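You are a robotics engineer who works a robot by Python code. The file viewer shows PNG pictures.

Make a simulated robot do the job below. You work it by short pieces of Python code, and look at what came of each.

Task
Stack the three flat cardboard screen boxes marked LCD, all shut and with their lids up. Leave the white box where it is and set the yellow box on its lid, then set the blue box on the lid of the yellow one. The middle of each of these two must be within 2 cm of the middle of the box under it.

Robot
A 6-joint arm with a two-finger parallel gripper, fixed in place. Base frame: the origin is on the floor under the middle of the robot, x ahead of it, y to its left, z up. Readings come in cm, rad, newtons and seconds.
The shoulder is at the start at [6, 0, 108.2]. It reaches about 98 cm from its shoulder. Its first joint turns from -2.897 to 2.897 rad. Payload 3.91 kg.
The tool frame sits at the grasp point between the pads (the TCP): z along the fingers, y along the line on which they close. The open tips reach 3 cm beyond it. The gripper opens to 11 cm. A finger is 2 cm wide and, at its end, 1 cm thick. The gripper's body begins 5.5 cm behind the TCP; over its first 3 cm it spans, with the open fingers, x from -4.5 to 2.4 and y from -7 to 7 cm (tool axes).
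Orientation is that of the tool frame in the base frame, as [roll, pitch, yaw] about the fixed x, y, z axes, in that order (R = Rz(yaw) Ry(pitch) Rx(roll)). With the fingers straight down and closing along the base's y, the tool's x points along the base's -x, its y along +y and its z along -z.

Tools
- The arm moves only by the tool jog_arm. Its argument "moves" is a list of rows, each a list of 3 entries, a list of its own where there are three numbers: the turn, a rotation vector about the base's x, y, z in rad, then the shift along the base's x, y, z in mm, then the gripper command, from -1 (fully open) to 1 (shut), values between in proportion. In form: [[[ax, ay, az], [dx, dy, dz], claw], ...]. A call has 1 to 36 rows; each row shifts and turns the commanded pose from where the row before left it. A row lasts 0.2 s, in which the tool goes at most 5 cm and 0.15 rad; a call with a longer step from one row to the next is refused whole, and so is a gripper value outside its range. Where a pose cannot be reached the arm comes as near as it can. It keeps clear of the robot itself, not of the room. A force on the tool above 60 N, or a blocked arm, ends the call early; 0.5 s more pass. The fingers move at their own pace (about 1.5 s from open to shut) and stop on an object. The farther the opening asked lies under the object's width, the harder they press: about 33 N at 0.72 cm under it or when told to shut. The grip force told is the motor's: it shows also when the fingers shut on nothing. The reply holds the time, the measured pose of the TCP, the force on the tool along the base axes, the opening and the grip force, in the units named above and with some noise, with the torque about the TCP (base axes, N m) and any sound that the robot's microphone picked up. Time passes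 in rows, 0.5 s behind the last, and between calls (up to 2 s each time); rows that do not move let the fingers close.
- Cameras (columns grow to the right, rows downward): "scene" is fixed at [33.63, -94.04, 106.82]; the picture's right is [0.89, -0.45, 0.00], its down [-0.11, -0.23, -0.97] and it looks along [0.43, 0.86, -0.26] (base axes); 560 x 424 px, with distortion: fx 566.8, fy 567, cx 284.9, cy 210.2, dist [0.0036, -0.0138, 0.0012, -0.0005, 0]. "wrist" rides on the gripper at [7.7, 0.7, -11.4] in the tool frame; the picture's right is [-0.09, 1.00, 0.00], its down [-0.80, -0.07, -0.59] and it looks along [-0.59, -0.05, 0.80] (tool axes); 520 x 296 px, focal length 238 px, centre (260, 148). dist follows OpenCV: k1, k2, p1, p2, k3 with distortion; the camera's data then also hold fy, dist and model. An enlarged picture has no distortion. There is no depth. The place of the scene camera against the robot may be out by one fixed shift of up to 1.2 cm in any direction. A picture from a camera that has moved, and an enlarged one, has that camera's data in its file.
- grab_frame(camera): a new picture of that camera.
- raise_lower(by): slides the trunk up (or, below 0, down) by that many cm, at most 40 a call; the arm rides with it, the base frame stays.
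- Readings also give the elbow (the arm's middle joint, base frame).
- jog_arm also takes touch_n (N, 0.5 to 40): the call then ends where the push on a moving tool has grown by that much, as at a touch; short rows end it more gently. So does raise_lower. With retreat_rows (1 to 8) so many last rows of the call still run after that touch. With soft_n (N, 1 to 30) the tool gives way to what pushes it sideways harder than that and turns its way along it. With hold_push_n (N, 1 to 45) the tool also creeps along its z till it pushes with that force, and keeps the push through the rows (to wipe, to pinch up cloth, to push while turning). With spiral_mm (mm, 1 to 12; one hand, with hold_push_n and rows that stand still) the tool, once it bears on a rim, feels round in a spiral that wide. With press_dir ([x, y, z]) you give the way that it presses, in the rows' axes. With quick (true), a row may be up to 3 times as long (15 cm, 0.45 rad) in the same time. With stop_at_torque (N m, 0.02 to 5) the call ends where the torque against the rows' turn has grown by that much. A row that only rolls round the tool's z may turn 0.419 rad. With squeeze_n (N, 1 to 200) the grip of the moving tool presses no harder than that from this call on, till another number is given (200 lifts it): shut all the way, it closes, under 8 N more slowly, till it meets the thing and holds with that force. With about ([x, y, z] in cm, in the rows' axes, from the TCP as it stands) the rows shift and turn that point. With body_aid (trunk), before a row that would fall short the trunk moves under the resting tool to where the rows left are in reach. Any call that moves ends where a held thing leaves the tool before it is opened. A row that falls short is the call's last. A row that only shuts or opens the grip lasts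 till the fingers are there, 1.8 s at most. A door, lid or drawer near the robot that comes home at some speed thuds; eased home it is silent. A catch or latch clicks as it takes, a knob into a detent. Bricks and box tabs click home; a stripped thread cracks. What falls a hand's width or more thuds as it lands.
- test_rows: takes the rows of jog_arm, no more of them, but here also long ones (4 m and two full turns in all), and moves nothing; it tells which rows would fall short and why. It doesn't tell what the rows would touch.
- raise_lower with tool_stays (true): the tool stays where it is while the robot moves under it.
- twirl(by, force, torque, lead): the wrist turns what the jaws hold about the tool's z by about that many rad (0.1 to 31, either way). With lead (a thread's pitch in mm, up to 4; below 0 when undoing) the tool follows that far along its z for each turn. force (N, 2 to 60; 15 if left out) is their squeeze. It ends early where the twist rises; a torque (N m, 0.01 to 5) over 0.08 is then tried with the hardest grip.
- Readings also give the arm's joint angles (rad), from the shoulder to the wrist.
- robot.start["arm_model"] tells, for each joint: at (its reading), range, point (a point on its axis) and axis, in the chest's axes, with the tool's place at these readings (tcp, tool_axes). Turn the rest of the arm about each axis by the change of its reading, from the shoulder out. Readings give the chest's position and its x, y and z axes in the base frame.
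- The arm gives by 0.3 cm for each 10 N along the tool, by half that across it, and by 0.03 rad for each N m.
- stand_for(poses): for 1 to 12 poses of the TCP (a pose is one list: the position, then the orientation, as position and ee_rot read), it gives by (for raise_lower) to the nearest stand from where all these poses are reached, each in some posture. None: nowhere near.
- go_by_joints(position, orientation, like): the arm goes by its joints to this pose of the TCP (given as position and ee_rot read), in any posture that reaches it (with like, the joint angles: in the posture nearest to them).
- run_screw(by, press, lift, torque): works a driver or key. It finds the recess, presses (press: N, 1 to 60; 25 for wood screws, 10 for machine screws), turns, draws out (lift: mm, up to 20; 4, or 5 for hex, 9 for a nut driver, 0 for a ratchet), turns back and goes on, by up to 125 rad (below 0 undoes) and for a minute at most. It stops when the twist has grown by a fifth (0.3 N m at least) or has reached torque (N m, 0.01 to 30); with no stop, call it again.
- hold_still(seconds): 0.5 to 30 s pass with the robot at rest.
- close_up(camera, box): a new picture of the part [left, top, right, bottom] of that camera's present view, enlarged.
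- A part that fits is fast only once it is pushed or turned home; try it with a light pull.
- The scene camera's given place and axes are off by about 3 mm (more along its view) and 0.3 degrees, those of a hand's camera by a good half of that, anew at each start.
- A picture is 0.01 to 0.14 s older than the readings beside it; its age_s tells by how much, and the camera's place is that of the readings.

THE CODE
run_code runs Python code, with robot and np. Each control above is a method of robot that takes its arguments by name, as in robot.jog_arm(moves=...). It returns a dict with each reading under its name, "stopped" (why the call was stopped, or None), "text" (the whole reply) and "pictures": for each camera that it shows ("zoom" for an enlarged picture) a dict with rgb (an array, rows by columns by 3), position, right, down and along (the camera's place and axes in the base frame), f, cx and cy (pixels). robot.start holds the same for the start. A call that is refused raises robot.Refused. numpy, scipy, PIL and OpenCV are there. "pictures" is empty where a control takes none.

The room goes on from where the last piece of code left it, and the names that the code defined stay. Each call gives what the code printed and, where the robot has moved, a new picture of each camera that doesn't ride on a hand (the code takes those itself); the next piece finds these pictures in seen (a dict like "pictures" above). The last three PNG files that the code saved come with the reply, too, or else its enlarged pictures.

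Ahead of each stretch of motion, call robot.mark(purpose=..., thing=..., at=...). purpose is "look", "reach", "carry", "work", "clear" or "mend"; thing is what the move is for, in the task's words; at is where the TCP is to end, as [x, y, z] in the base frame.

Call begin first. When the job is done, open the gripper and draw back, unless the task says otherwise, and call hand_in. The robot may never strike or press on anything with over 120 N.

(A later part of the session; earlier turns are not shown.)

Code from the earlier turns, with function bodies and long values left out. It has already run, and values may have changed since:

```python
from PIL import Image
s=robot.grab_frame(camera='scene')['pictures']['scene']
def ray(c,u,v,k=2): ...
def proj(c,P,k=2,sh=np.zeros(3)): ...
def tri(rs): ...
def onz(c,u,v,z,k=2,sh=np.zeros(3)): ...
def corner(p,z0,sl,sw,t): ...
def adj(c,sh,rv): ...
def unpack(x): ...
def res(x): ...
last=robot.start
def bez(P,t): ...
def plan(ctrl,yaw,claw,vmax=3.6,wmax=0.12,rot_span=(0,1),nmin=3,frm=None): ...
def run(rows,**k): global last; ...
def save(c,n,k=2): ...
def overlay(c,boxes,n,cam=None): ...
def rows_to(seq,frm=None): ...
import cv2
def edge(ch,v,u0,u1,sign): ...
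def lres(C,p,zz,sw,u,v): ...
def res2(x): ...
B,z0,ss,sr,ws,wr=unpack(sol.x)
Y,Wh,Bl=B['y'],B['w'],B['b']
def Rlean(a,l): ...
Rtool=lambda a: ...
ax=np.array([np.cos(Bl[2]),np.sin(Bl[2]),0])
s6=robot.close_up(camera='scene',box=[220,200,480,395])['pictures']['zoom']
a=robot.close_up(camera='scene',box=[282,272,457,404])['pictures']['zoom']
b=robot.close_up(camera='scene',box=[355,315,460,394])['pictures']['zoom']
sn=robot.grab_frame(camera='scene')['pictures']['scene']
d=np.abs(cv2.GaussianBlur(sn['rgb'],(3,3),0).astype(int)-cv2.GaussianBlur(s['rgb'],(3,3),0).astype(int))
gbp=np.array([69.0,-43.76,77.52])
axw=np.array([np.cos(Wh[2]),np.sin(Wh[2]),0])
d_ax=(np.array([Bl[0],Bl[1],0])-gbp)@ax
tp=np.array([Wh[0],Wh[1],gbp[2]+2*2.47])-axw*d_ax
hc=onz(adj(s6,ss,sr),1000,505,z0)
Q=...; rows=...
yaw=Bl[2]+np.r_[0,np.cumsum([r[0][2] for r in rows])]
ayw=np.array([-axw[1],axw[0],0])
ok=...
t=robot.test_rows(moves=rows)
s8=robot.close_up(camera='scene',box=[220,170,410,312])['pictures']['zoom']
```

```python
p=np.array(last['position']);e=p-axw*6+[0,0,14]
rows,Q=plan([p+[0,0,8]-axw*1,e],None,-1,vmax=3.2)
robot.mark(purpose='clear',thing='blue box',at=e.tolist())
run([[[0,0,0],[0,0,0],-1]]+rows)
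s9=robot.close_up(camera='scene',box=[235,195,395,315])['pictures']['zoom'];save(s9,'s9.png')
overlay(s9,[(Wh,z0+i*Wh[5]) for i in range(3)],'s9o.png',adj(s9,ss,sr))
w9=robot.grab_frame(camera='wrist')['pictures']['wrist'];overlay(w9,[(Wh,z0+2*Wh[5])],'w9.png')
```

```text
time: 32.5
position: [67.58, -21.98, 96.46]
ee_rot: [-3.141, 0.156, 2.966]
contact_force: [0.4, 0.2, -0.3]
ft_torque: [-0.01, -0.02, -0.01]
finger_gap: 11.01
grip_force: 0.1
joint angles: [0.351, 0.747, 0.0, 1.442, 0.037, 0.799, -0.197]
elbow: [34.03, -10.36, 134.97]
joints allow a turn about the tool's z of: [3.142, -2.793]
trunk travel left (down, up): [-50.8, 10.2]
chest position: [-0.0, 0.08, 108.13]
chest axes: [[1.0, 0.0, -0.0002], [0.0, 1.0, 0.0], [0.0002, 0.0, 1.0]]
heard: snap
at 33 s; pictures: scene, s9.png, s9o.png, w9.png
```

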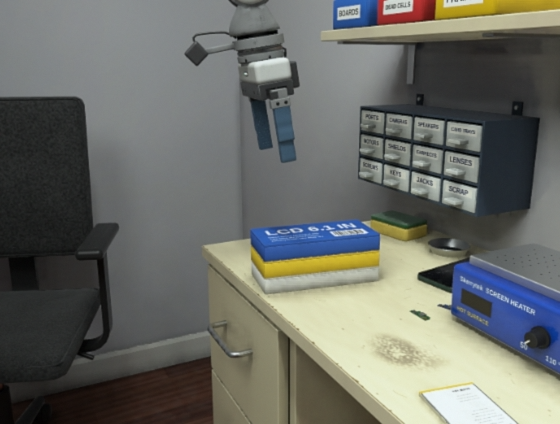

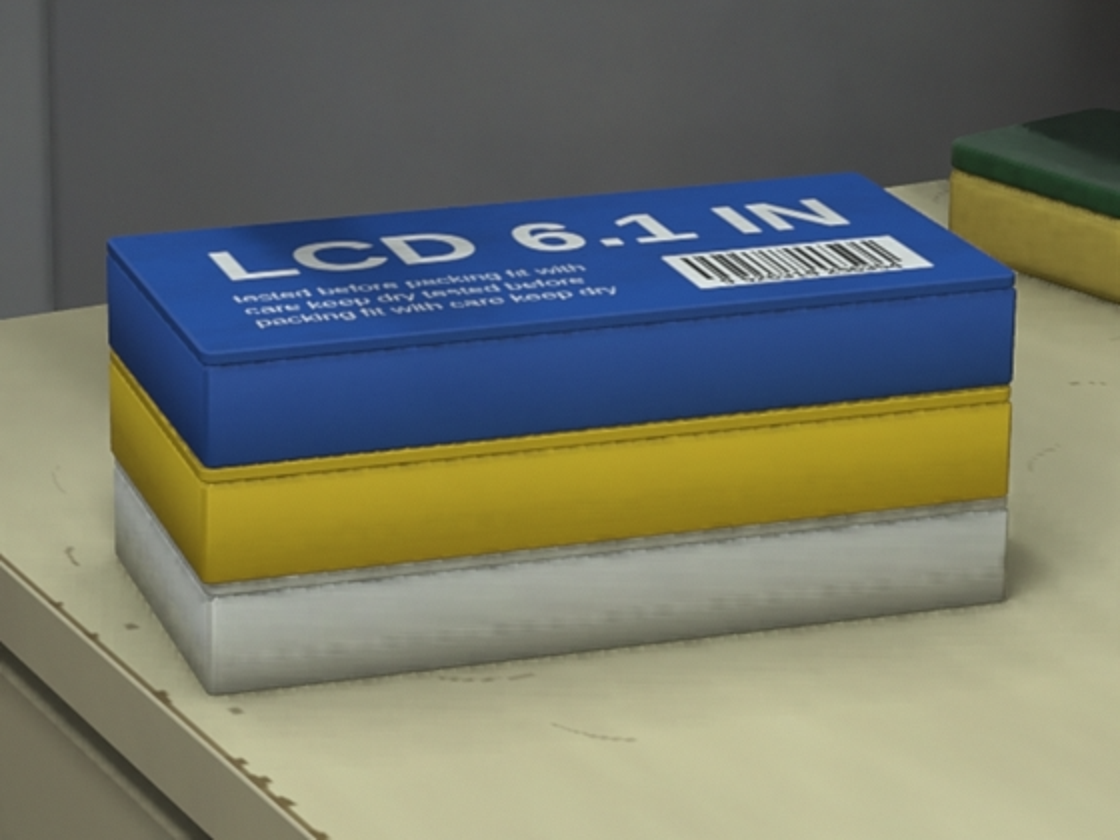

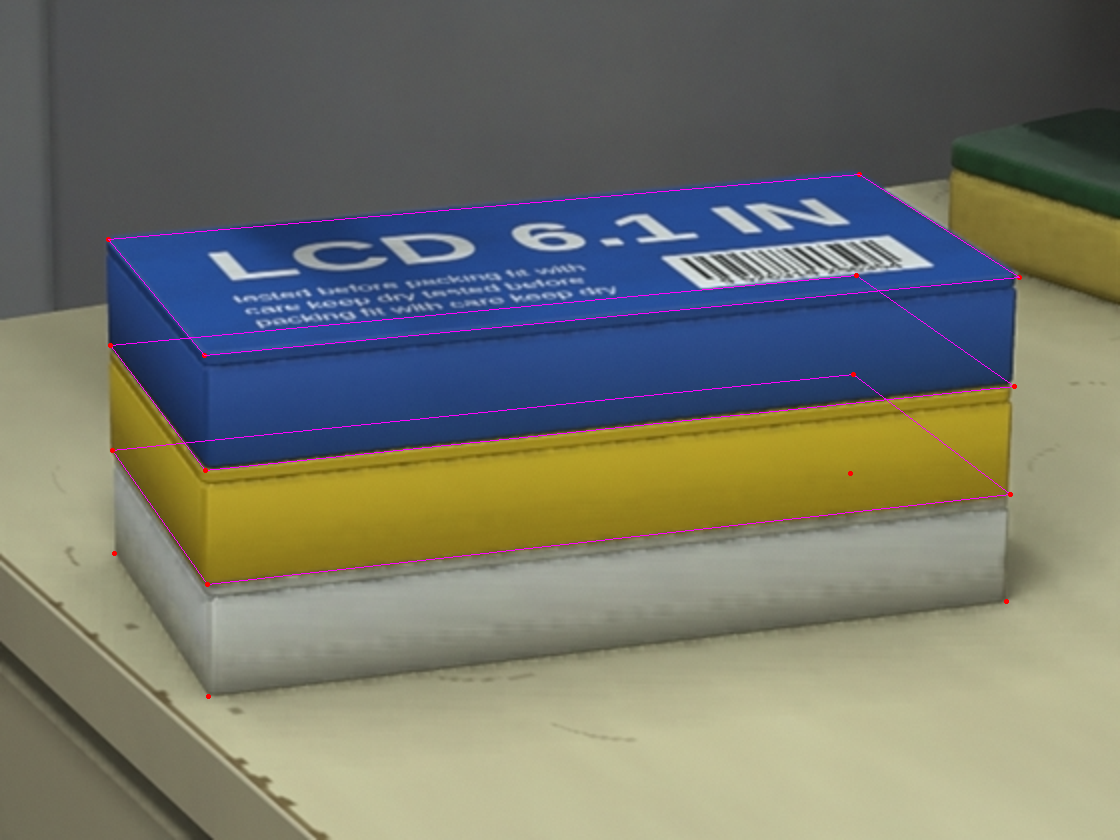

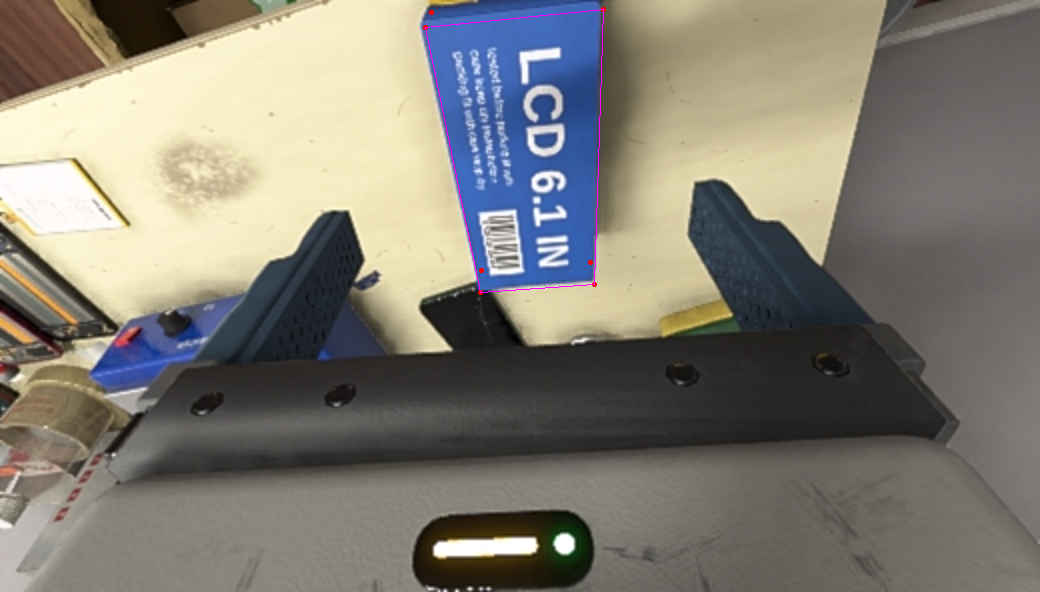

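Request:
hand_in()

```text
Handed in.
```

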